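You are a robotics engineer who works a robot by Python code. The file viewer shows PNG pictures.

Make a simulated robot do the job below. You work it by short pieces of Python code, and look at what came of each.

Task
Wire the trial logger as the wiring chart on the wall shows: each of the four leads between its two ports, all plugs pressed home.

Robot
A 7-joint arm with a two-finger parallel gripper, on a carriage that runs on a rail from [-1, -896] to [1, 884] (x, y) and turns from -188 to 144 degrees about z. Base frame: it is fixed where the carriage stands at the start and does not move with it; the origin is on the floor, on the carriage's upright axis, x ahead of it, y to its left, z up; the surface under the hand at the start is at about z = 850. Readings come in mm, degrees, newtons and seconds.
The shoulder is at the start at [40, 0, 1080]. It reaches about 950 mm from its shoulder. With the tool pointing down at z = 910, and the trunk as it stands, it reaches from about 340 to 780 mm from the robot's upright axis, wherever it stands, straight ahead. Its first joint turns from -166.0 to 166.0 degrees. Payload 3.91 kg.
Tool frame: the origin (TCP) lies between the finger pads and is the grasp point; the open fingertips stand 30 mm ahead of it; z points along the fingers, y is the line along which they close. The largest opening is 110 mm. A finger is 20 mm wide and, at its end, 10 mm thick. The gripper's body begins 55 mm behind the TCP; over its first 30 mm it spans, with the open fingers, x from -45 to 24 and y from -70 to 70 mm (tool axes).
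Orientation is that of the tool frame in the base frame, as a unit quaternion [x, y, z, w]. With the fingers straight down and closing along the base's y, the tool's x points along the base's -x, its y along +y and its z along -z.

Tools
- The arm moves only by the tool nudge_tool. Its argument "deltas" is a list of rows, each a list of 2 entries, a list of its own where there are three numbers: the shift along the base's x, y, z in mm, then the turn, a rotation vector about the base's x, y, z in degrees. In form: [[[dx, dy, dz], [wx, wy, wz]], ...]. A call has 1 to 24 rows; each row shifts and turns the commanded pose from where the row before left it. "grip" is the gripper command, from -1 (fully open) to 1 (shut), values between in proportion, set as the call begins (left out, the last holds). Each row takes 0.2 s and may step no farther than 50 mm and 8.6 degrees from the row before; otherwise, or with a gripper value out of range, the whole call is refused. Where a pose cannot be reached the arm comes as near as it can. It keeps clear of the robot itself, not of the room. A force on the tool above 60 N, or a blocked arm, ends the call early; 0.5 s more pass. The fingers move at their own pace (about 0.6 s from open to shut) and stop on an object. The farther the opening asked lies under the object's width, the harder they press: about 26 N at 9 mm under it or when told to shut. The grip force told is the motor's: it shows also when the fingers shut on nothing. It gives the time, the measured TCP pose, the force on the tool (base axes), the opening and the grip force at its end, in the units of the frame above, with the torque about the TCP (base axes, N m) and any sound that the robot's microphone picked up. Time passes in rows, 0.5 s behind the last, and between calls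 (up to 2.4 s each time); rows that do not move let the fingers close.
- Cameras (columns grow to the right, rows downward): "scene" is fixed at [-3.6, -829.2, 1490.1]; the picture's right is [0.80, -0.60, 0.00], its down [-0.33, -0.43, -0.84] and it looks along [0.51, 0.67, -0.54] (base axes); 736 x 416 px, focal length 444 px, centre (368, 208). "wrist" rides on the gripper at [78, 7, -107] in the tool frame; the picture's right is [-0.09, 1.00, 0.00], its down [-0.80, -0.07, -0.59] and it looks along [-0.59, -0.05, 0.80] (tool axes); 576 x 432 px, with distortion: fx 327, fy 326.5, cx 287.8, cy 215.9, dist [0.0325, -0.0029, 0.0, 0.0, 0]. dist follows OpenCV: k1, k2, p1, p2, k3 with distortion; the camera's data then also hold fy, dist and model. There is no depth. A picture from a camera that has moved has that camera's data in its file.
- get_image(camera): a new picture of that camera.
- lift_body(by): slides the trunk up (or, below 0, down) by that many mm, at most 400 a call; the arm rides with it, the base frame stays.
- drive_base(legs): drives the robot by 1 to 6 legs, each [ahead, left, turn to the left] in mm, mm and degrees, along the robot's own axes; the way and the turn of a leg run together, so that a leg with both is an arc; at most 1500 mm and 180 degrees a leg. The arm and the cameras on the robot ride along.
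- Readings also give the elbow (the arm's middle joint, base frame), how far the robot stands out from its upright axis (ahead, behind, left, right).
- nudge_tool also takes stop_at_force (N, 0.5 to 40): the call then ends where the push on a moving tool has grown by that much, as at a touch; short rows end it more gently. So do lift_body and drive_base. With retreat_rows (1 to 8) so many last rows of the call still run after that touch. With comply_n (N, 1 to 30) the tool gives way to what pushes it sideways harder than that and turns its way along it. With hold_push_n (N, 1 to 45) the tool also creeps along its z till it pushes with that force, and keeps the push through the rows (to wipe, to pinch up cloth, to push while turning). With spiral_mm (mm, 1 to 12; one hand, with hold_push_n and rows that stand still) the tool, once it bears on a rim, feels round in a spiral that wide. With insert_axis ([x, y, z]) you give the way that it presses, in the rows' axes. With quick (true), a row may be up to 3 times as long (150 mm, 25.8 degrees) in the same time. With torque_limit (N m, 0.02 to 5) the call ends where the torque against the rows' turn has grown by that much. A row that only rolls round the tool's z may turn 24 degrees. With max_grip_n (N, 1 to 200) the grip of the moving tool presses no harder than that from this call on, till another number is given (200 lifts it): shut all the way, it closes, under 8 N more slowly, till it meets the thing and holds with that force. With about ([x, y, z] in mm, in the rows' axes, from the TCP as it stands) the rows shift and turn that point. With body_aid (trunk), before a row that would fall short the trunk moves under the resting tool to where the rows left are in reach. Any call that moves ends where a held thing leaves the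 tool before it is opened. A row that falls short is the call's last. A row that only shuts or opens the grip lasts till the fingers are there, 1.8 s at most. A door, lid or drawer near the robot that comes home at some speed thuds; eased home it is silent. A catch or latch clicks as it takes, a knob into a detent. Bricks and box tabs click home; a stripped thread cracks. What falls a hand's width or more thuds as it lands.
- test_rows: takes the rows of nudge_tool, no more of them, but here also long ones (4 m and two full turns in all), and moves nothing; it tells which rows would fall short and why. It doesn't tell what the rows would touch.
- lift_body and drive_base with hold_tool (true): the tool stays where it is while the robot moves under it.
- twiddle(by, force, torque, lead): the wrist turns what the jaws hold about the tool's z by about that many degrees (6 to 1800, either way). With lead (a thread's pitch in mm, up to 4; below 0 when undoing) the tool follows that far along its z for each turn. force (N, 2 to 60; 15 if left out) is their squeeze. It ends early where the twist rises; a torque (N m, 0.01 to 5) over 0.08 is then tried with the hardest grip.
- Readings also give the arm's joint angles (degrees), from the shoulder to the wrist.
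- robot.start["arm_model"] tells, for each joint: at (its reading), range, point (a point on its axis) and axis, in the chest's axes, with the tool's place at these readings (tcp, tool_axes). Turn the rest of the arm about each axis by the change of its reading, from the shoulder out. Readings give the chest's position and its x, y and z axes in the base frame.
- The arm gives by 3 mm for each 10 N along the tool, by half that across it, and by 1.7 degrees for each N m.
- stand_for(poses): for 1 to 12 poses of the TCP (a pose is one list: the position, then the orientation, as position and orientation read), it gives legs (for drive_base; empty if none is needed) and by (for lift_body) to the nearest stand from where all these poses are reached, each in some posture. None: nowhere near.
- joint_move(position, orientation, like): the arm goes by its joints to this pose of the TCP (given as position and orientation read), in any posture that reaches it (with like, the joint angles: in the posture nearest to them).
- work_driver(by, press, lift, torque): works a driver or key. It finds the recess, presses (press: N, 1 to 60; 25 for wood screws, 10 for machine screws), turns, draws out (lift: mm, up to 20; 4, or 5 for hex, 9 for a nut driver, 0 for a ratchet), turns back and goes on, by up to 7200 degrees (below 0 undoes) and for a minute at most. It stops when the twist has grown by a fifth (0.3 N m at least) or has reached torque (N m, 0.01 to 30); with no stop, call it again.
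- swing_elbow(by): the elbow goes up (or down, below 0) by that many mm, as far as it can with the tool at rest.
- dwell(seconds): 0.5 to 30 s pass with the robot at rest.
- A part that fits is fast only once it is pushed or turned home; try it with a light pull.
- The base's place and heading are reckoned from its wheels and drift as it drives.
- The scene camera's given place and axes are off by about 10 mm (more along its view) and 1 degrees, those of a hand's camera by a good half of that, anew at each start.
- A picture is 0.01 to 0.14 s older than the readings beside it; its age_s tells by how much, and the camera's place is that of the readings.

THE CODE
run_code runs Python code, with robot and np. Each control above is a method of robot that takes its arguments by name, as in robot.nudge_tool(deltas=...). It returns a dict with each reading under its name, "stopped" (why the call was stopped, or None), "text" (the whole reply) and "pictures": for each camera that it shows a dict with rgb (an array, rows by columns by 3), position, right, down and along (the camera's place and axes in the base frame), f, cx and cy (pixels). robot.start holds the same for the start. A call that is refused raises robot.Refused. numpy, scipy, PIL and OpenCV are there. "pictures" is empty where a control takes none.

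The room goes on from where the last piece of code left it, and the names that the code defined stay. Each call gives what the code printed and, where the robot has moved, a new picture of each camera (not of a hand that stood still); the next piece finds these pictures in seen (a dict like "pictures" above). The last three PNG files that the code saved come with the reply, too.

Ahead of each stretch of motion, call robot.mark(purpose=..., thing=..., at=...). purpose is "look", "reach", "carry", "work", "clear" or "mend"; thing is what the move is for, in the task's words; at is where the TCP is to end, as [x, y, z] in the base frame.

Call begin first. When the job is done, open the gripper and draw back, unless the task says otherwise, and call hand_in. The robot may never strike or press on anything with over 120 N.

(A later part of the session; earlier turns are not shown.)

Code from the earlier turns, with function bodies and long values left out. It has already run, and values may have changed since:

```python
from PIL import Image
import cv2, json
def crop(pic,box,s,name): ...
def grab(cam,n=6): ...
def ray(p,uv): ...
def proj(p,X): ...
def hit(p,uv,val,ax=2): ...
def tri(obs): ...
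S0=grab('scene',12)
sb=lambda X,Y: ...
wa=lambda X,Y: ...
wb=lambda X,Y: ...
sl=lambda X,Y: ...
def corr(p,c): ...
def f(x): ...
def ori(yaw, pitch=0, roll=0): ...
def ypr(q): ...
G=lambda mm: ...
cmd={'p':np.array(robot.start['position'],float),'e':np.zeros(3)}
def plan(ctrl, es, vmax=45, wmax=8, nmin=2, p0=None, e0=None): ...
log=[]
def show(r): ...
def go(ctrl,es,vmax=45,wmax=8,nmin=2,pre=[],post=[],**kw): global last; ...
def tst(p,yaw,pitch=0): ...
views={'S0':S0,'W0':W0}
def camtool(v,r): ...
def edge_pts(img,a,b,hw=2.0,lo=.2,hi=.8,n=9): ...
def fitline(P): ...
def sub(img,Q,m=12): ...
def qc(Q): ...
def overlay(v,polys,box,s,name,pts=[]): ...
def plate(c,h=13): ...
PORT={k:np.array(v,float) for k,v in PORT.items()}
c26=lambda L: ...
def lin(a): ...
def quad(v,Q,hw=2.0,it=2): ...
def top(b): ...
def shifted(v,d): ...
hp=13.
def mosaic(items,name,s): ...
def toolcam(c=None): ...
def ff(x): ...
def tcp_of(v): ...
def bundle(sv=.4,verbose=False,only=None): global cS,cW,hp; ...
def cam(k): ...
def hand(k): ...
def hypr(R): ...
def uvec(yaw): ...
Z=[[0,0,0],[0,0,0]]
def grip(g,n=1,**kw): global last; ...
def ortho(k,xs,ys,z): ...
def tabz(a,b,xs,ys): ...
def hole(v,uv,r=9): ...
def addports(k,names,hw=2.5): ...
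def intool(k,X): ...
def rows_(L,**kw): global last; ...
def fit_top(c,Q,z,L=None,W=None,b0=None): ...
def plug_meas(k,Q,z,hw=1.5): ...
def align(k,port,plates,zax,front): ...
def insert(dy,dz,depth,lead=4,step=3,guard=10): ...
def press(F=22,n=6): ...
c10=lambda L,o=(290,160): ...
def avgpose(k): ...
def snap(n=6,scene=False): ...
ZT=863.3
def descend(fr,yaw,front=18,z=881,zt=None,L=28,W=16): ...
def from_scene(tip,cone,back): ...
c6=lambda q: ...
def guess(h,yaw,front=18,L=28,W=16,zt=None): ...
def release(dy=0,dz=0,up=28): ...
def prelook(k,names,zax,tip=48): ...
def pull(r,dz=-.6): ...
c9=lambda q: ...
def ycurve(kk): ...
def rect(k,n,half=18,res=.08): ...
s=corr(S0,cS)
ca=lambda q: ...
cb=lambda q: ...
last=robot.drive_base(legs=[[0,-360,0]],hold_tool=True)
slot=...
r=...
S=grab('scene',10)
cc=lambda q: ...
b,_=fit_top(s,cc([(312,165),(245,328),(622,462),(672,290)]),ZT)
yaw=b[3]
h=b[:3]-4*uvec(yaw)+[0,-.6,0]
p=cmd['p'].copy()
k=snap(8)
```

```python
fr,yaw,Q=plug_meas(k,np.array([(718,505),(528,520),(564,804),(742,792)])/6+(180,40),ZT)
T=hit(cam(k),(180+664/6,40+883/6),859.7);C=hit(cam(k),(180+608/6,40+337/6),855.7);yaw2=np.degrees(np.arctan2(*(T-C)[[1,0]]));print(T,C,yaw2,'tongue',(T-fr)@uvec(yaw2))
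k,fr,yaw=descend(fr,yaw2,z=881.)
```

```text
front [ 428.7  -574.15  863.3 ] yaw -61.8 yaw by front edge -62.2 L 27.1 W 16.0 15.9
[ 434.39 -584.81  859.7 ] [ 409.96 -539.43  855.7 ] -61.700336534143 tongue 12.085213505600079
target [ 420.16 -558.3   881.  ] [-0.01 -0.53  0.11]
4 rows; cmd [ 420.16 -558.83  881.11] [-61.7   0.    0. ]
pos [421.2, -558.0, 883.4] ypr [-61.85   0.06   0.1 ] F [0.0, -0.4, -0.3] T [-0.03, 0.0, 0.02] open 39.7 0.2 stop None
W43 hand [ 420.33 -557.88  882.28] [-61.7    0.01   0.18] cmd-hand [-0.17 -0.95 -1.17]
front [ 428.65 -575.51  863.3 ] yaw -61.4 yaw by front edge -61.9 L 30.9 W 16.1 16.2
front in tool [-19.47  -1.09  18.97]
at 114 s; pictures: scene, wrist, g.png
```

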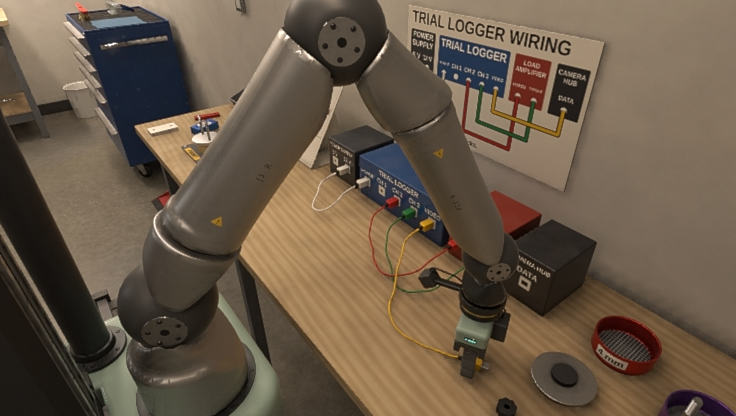

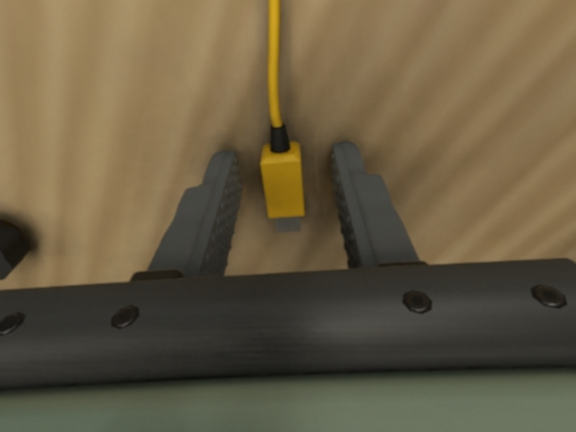

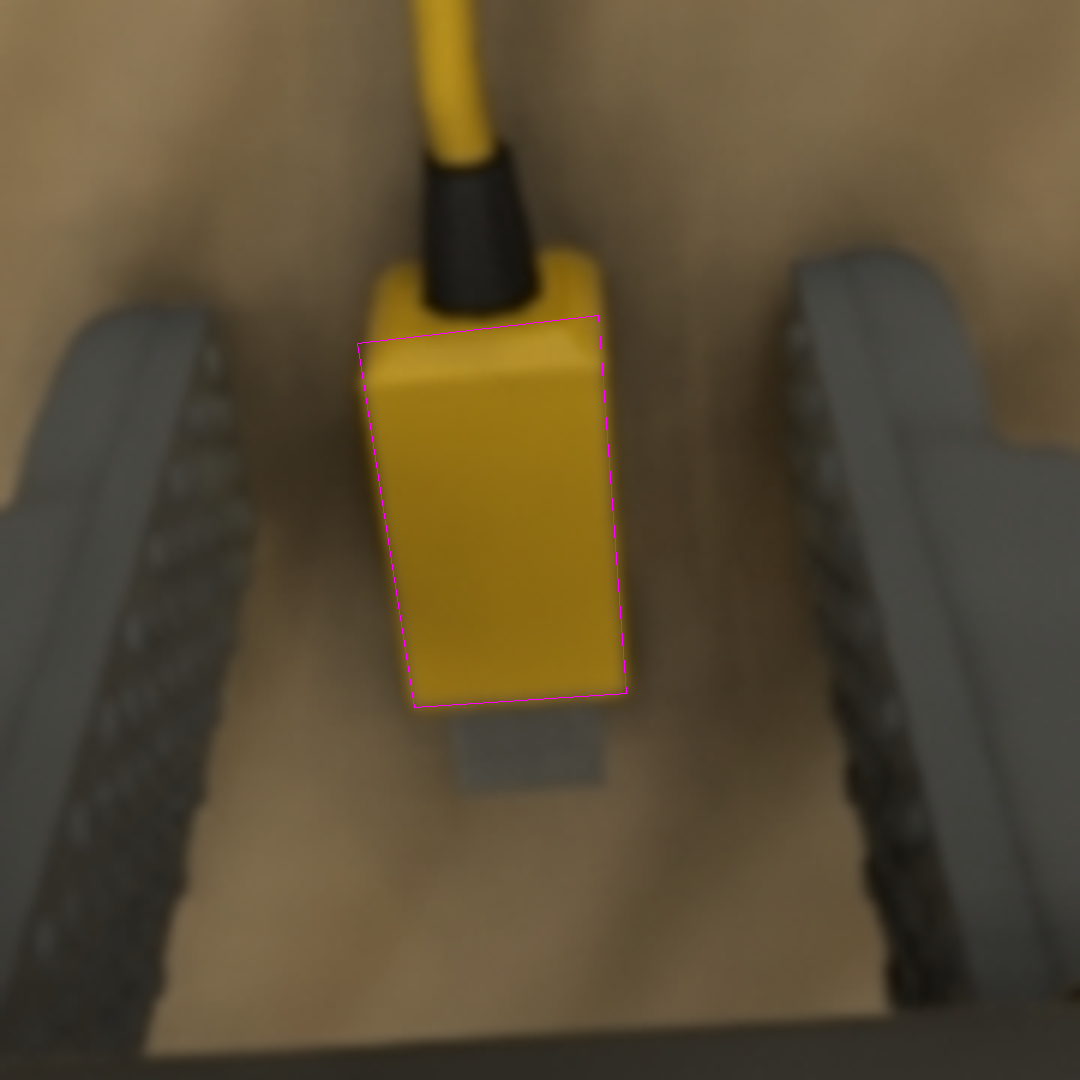

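```python
grip(1)
robot.mark(purpose='carry',thing='yellow lead, right plug to DATA',at=[566,-522,926])
tgt=np.array([566,PORT['DATA'][1],925.7]);p=cmd['p'].copy();off=np.array([0,-.4,.2])
go([p+[3,3,55],(510,-522,932),tgt+off],[-60,-15,-.1],post=[Z])
k=snap(8,True)
t=toolcam();H=intool(k,PORT['DATA']);print(H)
overlay(views[k],[proj(cam(k),plate(PORT['DATA'],hp)),proj(cam(k),slot(PORT['DATA']))],(230,100,350,270),7,'g.png',[proj(t,[x,y,20.8]) for x in(-30.5,H[0]) for y in(-6,6)])
```

```text
pos [421.1, -558.0, 883.2] ypr [-61.85   0.06   0.1 ] F [0.1, 0.7, -0.6] T [0.0, 0.0, -0.01] open 14.7 26.0 stop None
11 rows; cmd [ 566.   -522.58  925.9 ] [-0.1  0.   0. ]
pos [566.9, -521.3, 924.4] ypr [ 0.11 -0.    0.34] F [-0.5, 0.6, 0.0] T [-0.02, 0.02, -0.01] open 14.8 26.9 stop None
W44 hand [ 566.16 -521.23  924.32] [ 0.07 -0.06  0.4 ] cmd-hand [-0.16 -1.35  1.58]
[-37.81  -1.16  23.48]
at 117 s; pictures: scene, wrist, g.png
```

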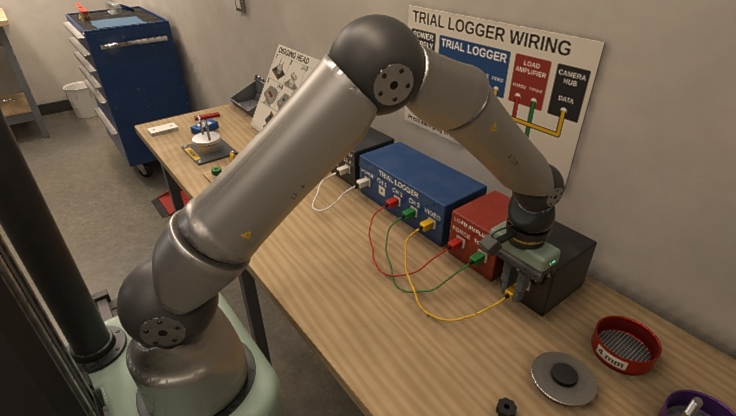

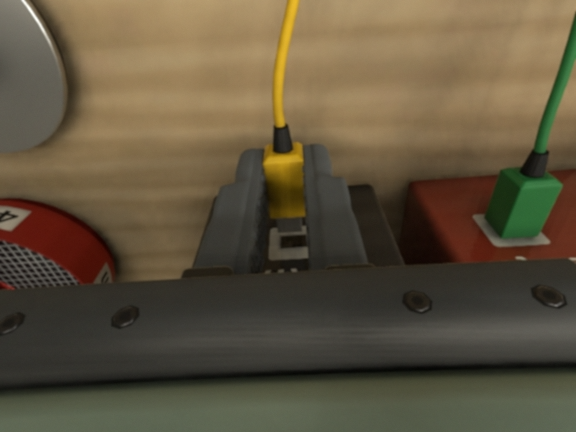

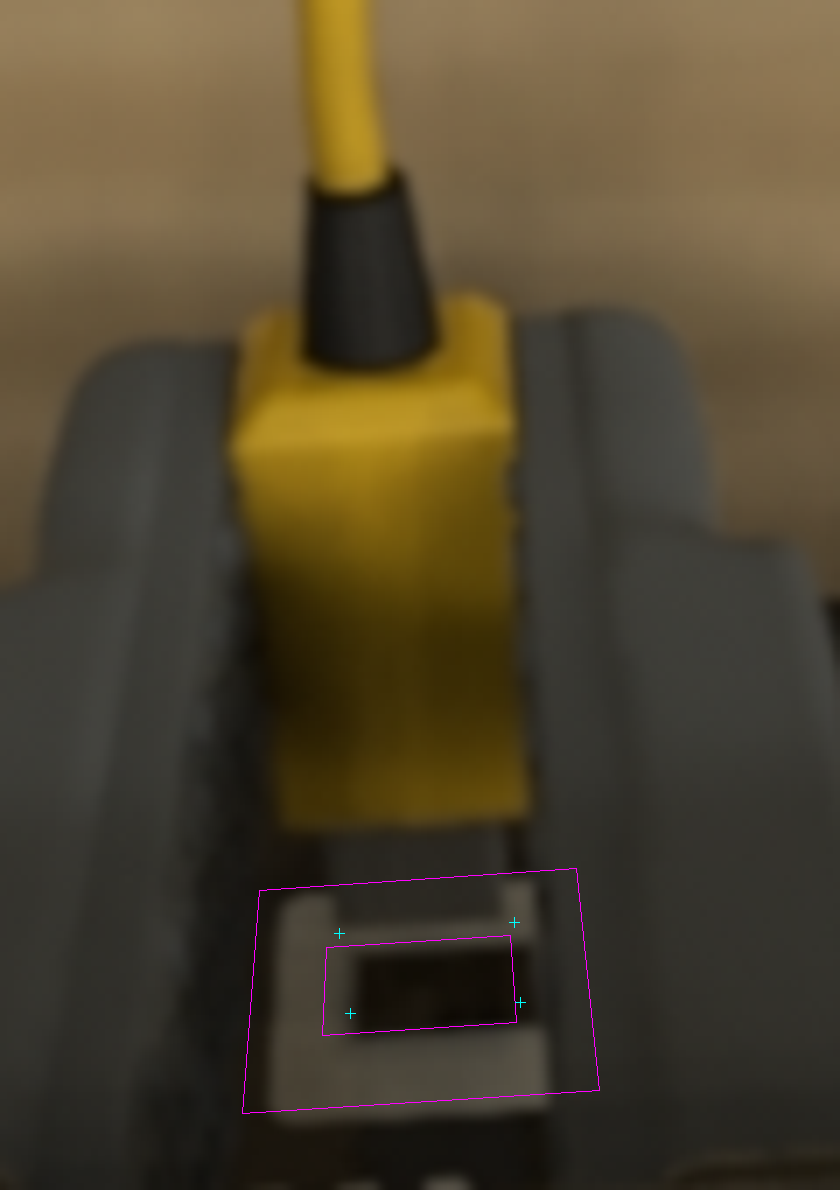

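```python
robot.mark(purpose='work',thing='yellow lead, right plug into DATA',at=[586,-520,926])
r=rows_([[2,1.3,1.4]]+[[2.3,0,0]]*6,stop_at_force=12)
if r['position'][0]>577 and abs(r['wrist_force'][1])<6 and abs(r['wrist_force'][2])<6:
    r=press(n=7)
k=snap()
crop(views[k],(200,100,380,280),6,'g.png')
```

```text
pos [580.3, -521.4, 926.9] ypr [0.   0.34 0.34] F [-5.9, 1.3, 1.1] T [0.03, 0.12, 0.01] open 14.7 26.6 stop None
pos [586.6, -520.4, 927.3] ypr [-0.11  1.03  0.46] F [-19.8, 1.2, 2.2] T [0.03, 0.32, 0.02] open 14.7 26.5 stop None
['mean force: [-13.48, 0.1, 1.27]', 'heard: snap']
W45 hand [ 586.72 -521.25  927.03] [-0.1   1.04  0.39] cmd-hand [-4.92 -0.03  0.27]
at 120 s; pictures: scene, wrist, g.png
```

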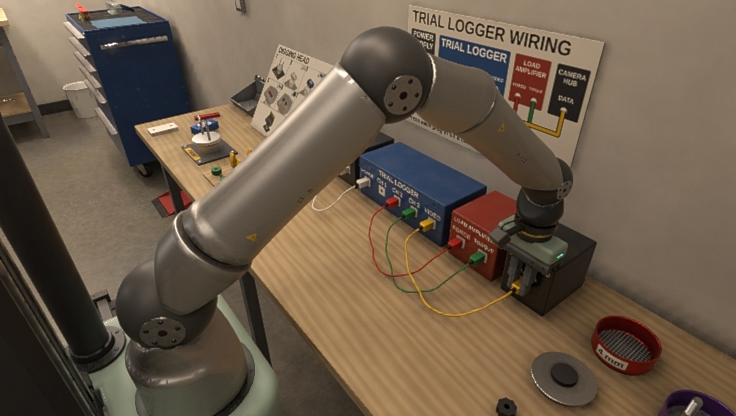

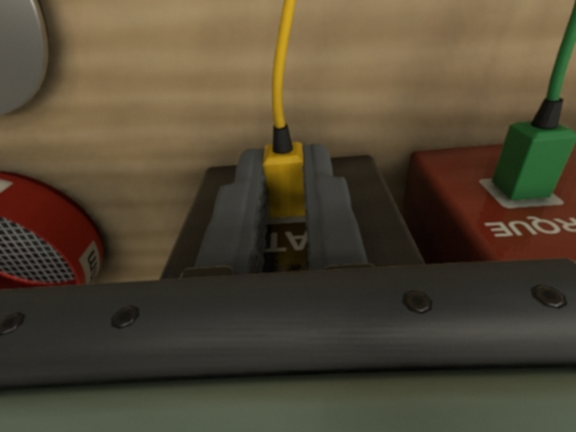

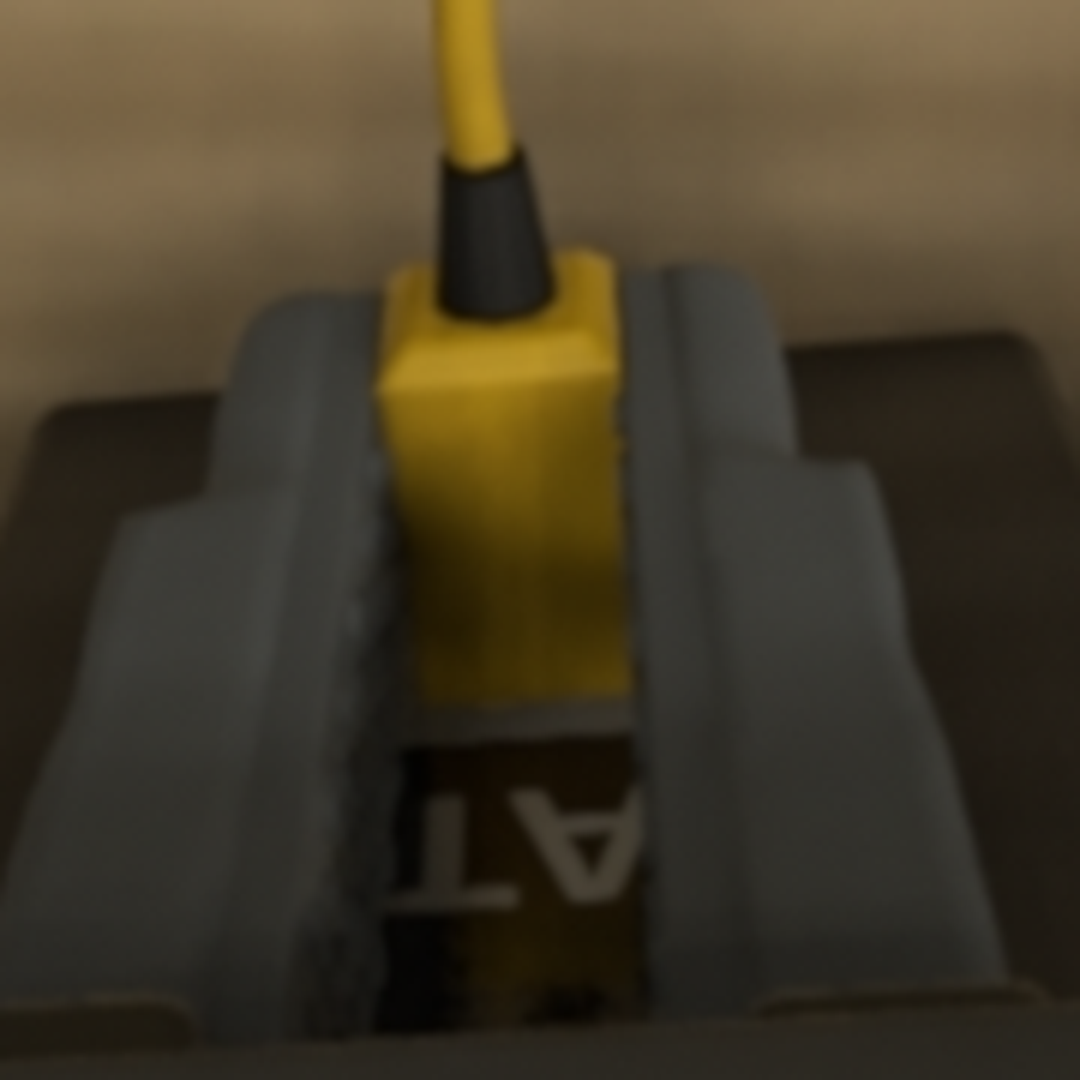

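```python
q=pull(last,dz=-.2)
if q['wrist_force'][0]<2 and q['position'][0]>585:
    q=rows_([[-1.5,0,0],[0,0,0],[0,0,0]])
if q['wrist_force'][0]>2 and q['position'][0]>584.5:
    release()
    robot.mark(purpose='clear',thing='wired trial logger',at=[480,-400,1160])
    p=cmd['p'].copy()
    go([p+[-4,0,100],(480,-400,1160)],[0])
    k=snap(8);S=grab('scene',10)
    crop(S,(300,130,560,330),5.5,'s.png')
    crop(views[k],(0,20,576,280),2.6,'w.png')
```

```text
pos [585.5, -521.0, 927.2] ypr [-0.11 -0.23  0.11] F [2.6, -1.5, -0.8] T [-0.01, -0.06, 0.0] open 14.7 26.3 stop None
['mean force: [2.24, -0.9, -0.73]']
moved back 1.1
pos [584.8, -521.4, 927.2] ypr [-0.11 -0.23  0.11] F [0.1, 0.2, 0.5] T [-0.04, -0.02, -0.02] open 39.9 0.0 stop None
['mean force: [0.57, -0.44, -0.58]']
8 rows; cmd [ 480. -400. 1160.] [0. 0. 0.]
pos [478.9, -399.0, 1160.3] ypr [-0.11 -0.23  0.11] F [0.9, 0.1, -0.9] T [0.01, -0.01, 0.0] open 39.9 0.1 stop None
W46 hand [ 478.82 -399.04 1160.61] [ 0.01 -0.24  0.06] cmd-hand [ 1.18 -0.96 -0.61]
at 124 s; pictures: scene, wrist, s.png, w.png
```

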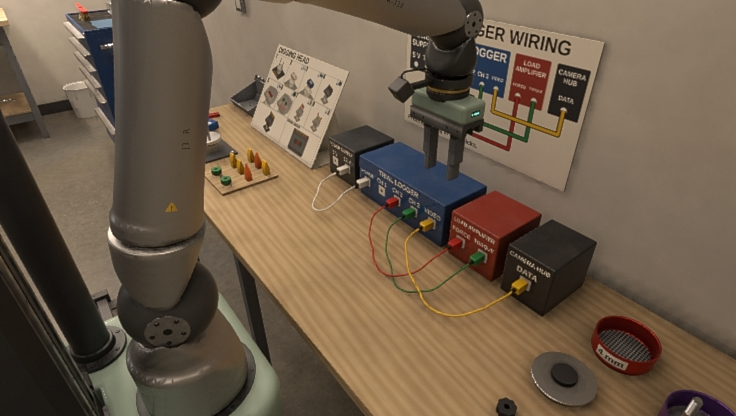

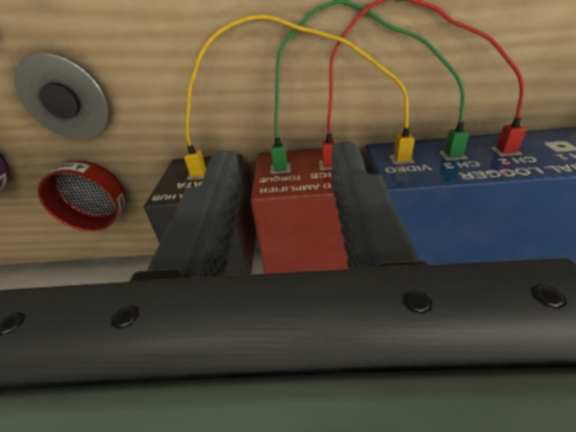

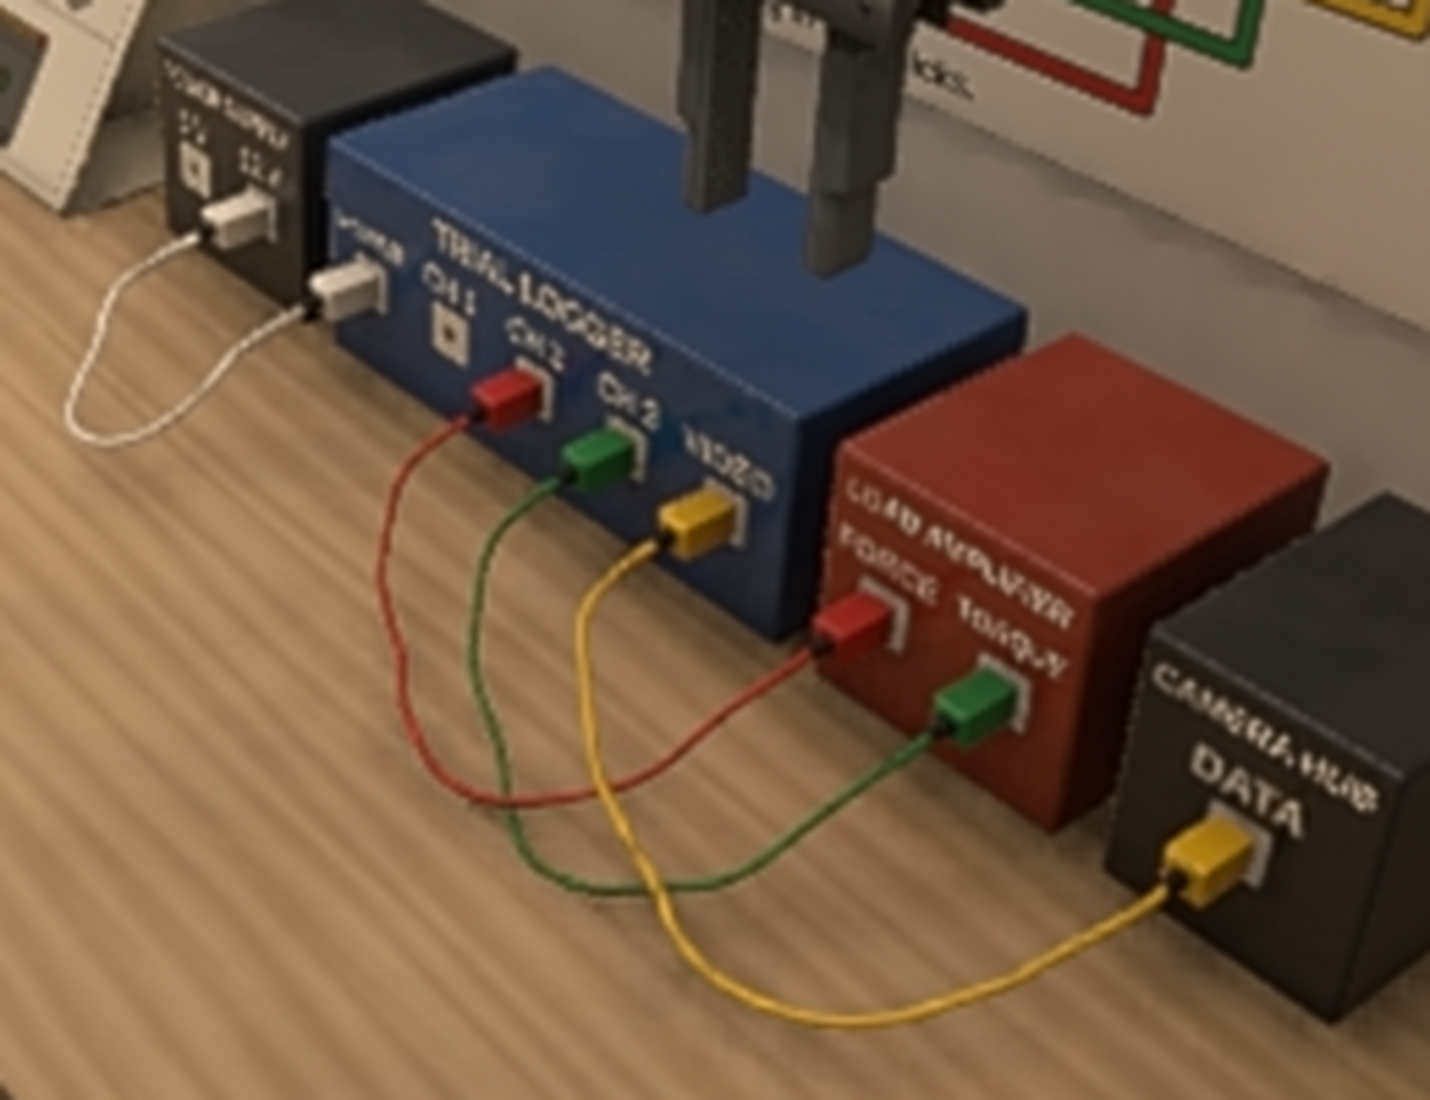

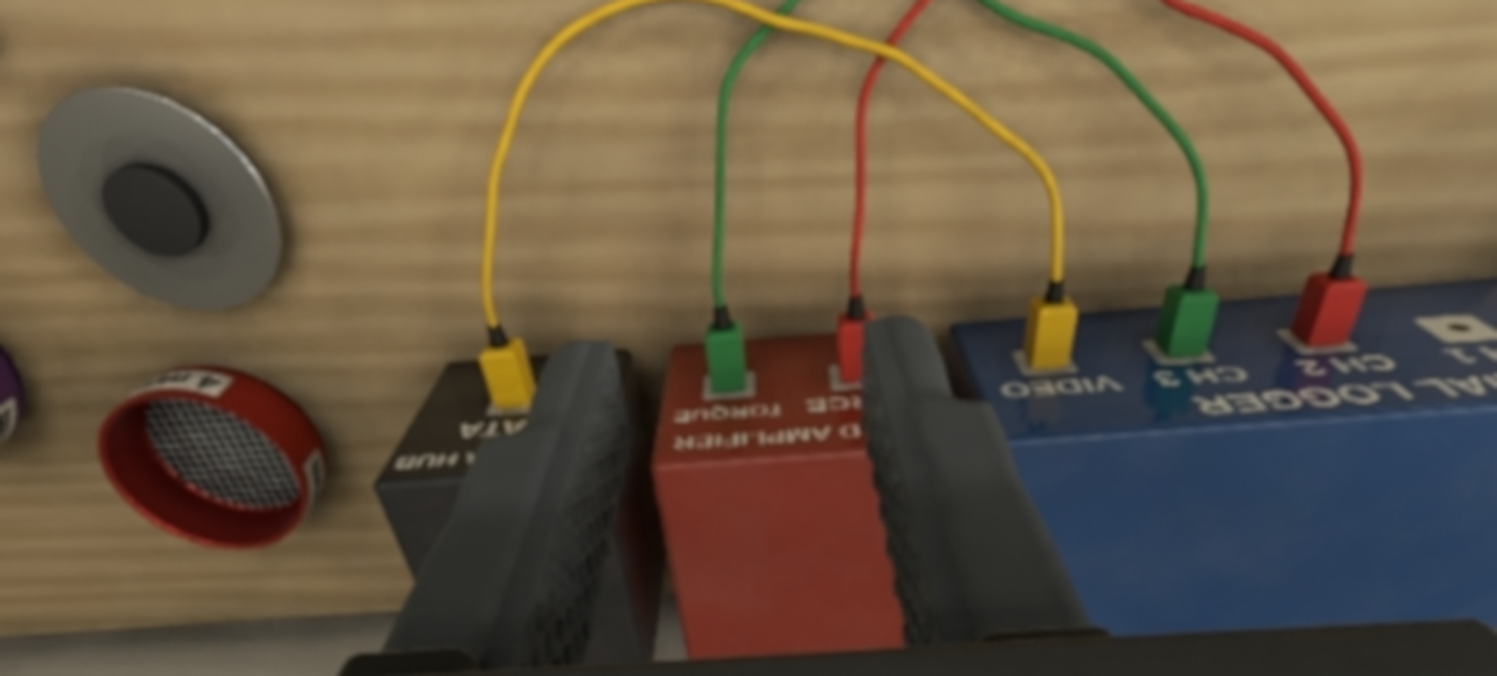

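```python
src=np.float32([(390+98/5,25/5),(390+1075/5,211/5),(390+872/5,958/5),(390+74/5,601/5)])-.5
M=cv2.getPerspectiveTransform(src,np.float32([(0,0),(1200,0),(1200,760),(0,760)]))
Image.fromarray(cv2.warpPerspective(S0['rgb'],M,(1200,760),flags=cv2.INTER_LANCZOS4)).save('chart.png')
d=np.abs(S['rgb'].astype(int)-S0['rgb']).max(2);Image.fromarray(np.clip(d*4,0,255).astype(np.uint8)).resize((1472,832)).save('d.png')
print([l for r in log for l in r['text'].split('\n') if l.startswith('heard')])
print(max(np.linalg.norm(r['wrist_force']) for r in log))
```

```text
['heard: snap', 'heard: snap', 'heard: snap', 'heard: snap', 'heard: snap', 'heard: snap', 'heard: snap', 'heard: snap']
22.959311836376976
at 124 s; pictures: chart.png, d.png
```

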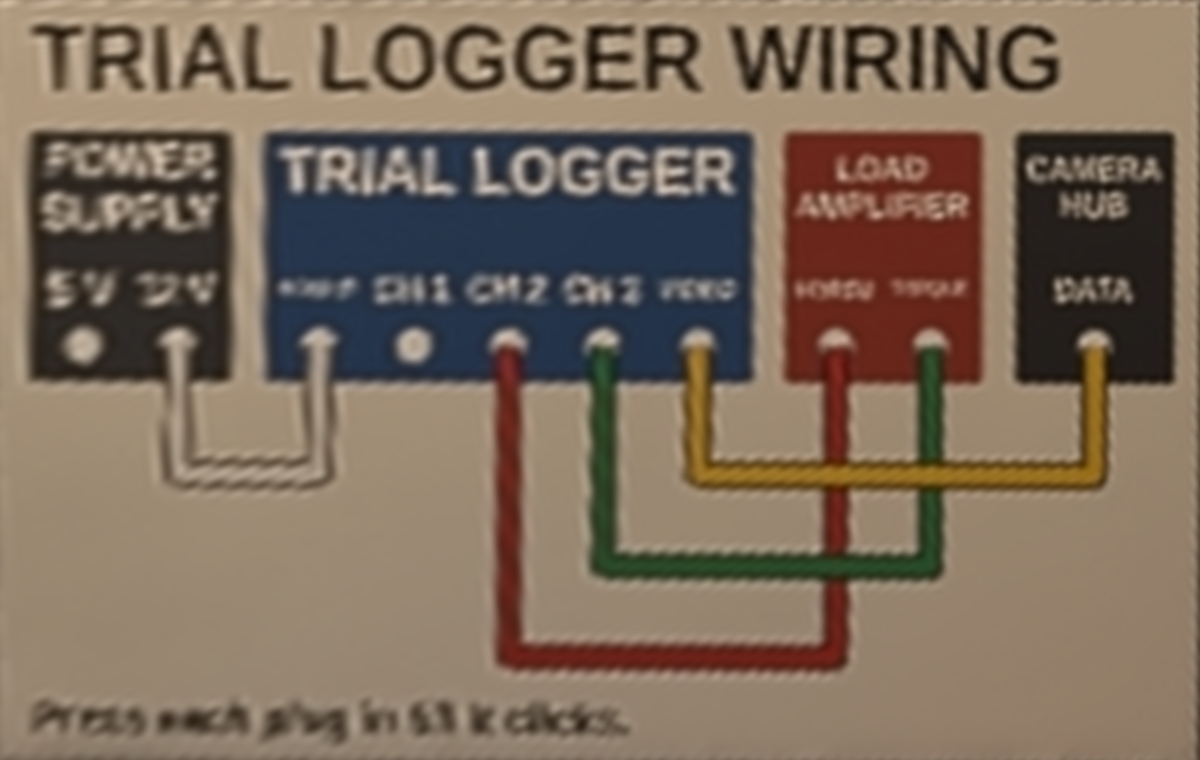

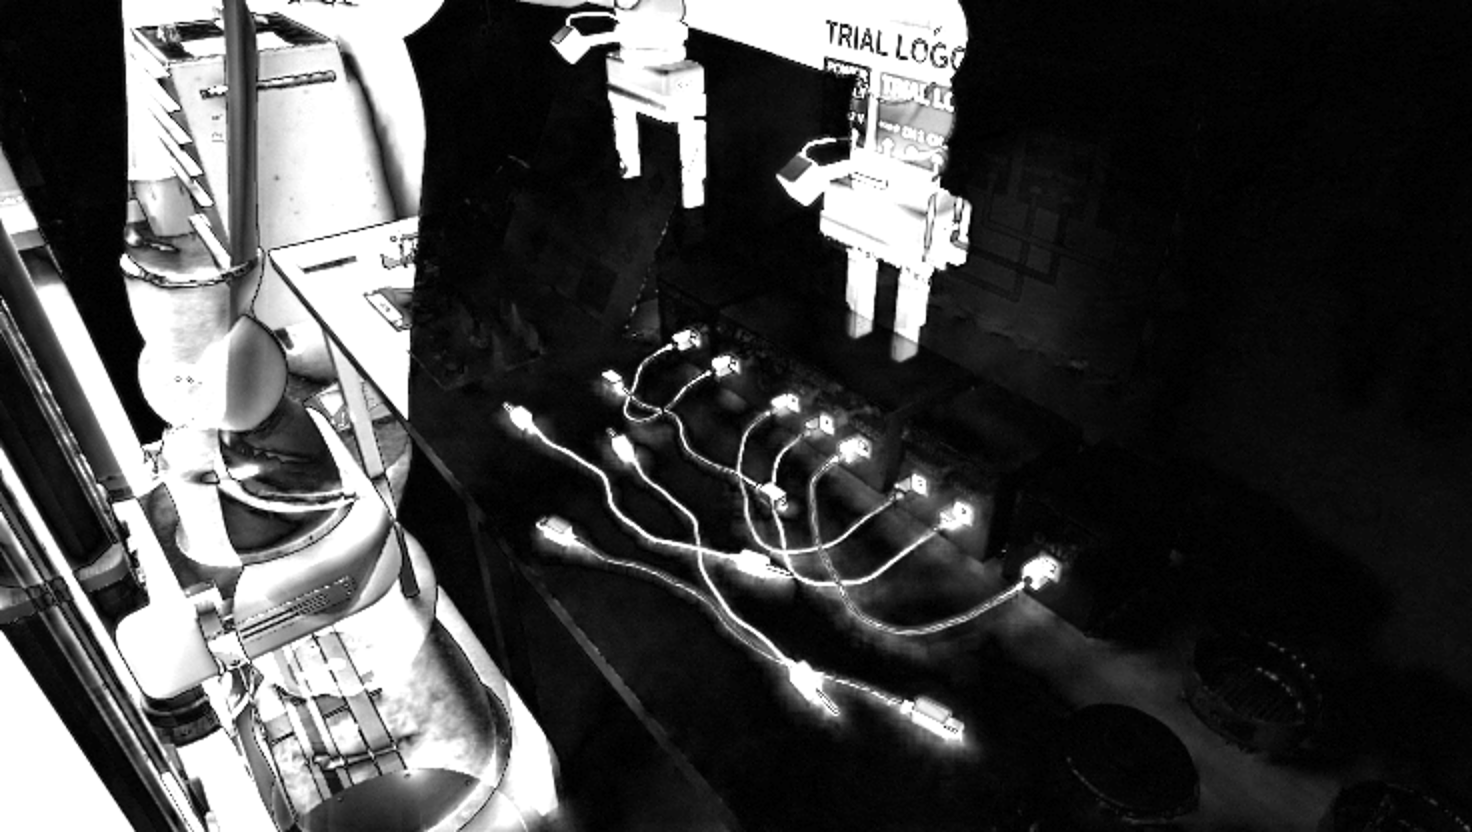

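Request:
hand_in()

```text
Handed in.
```

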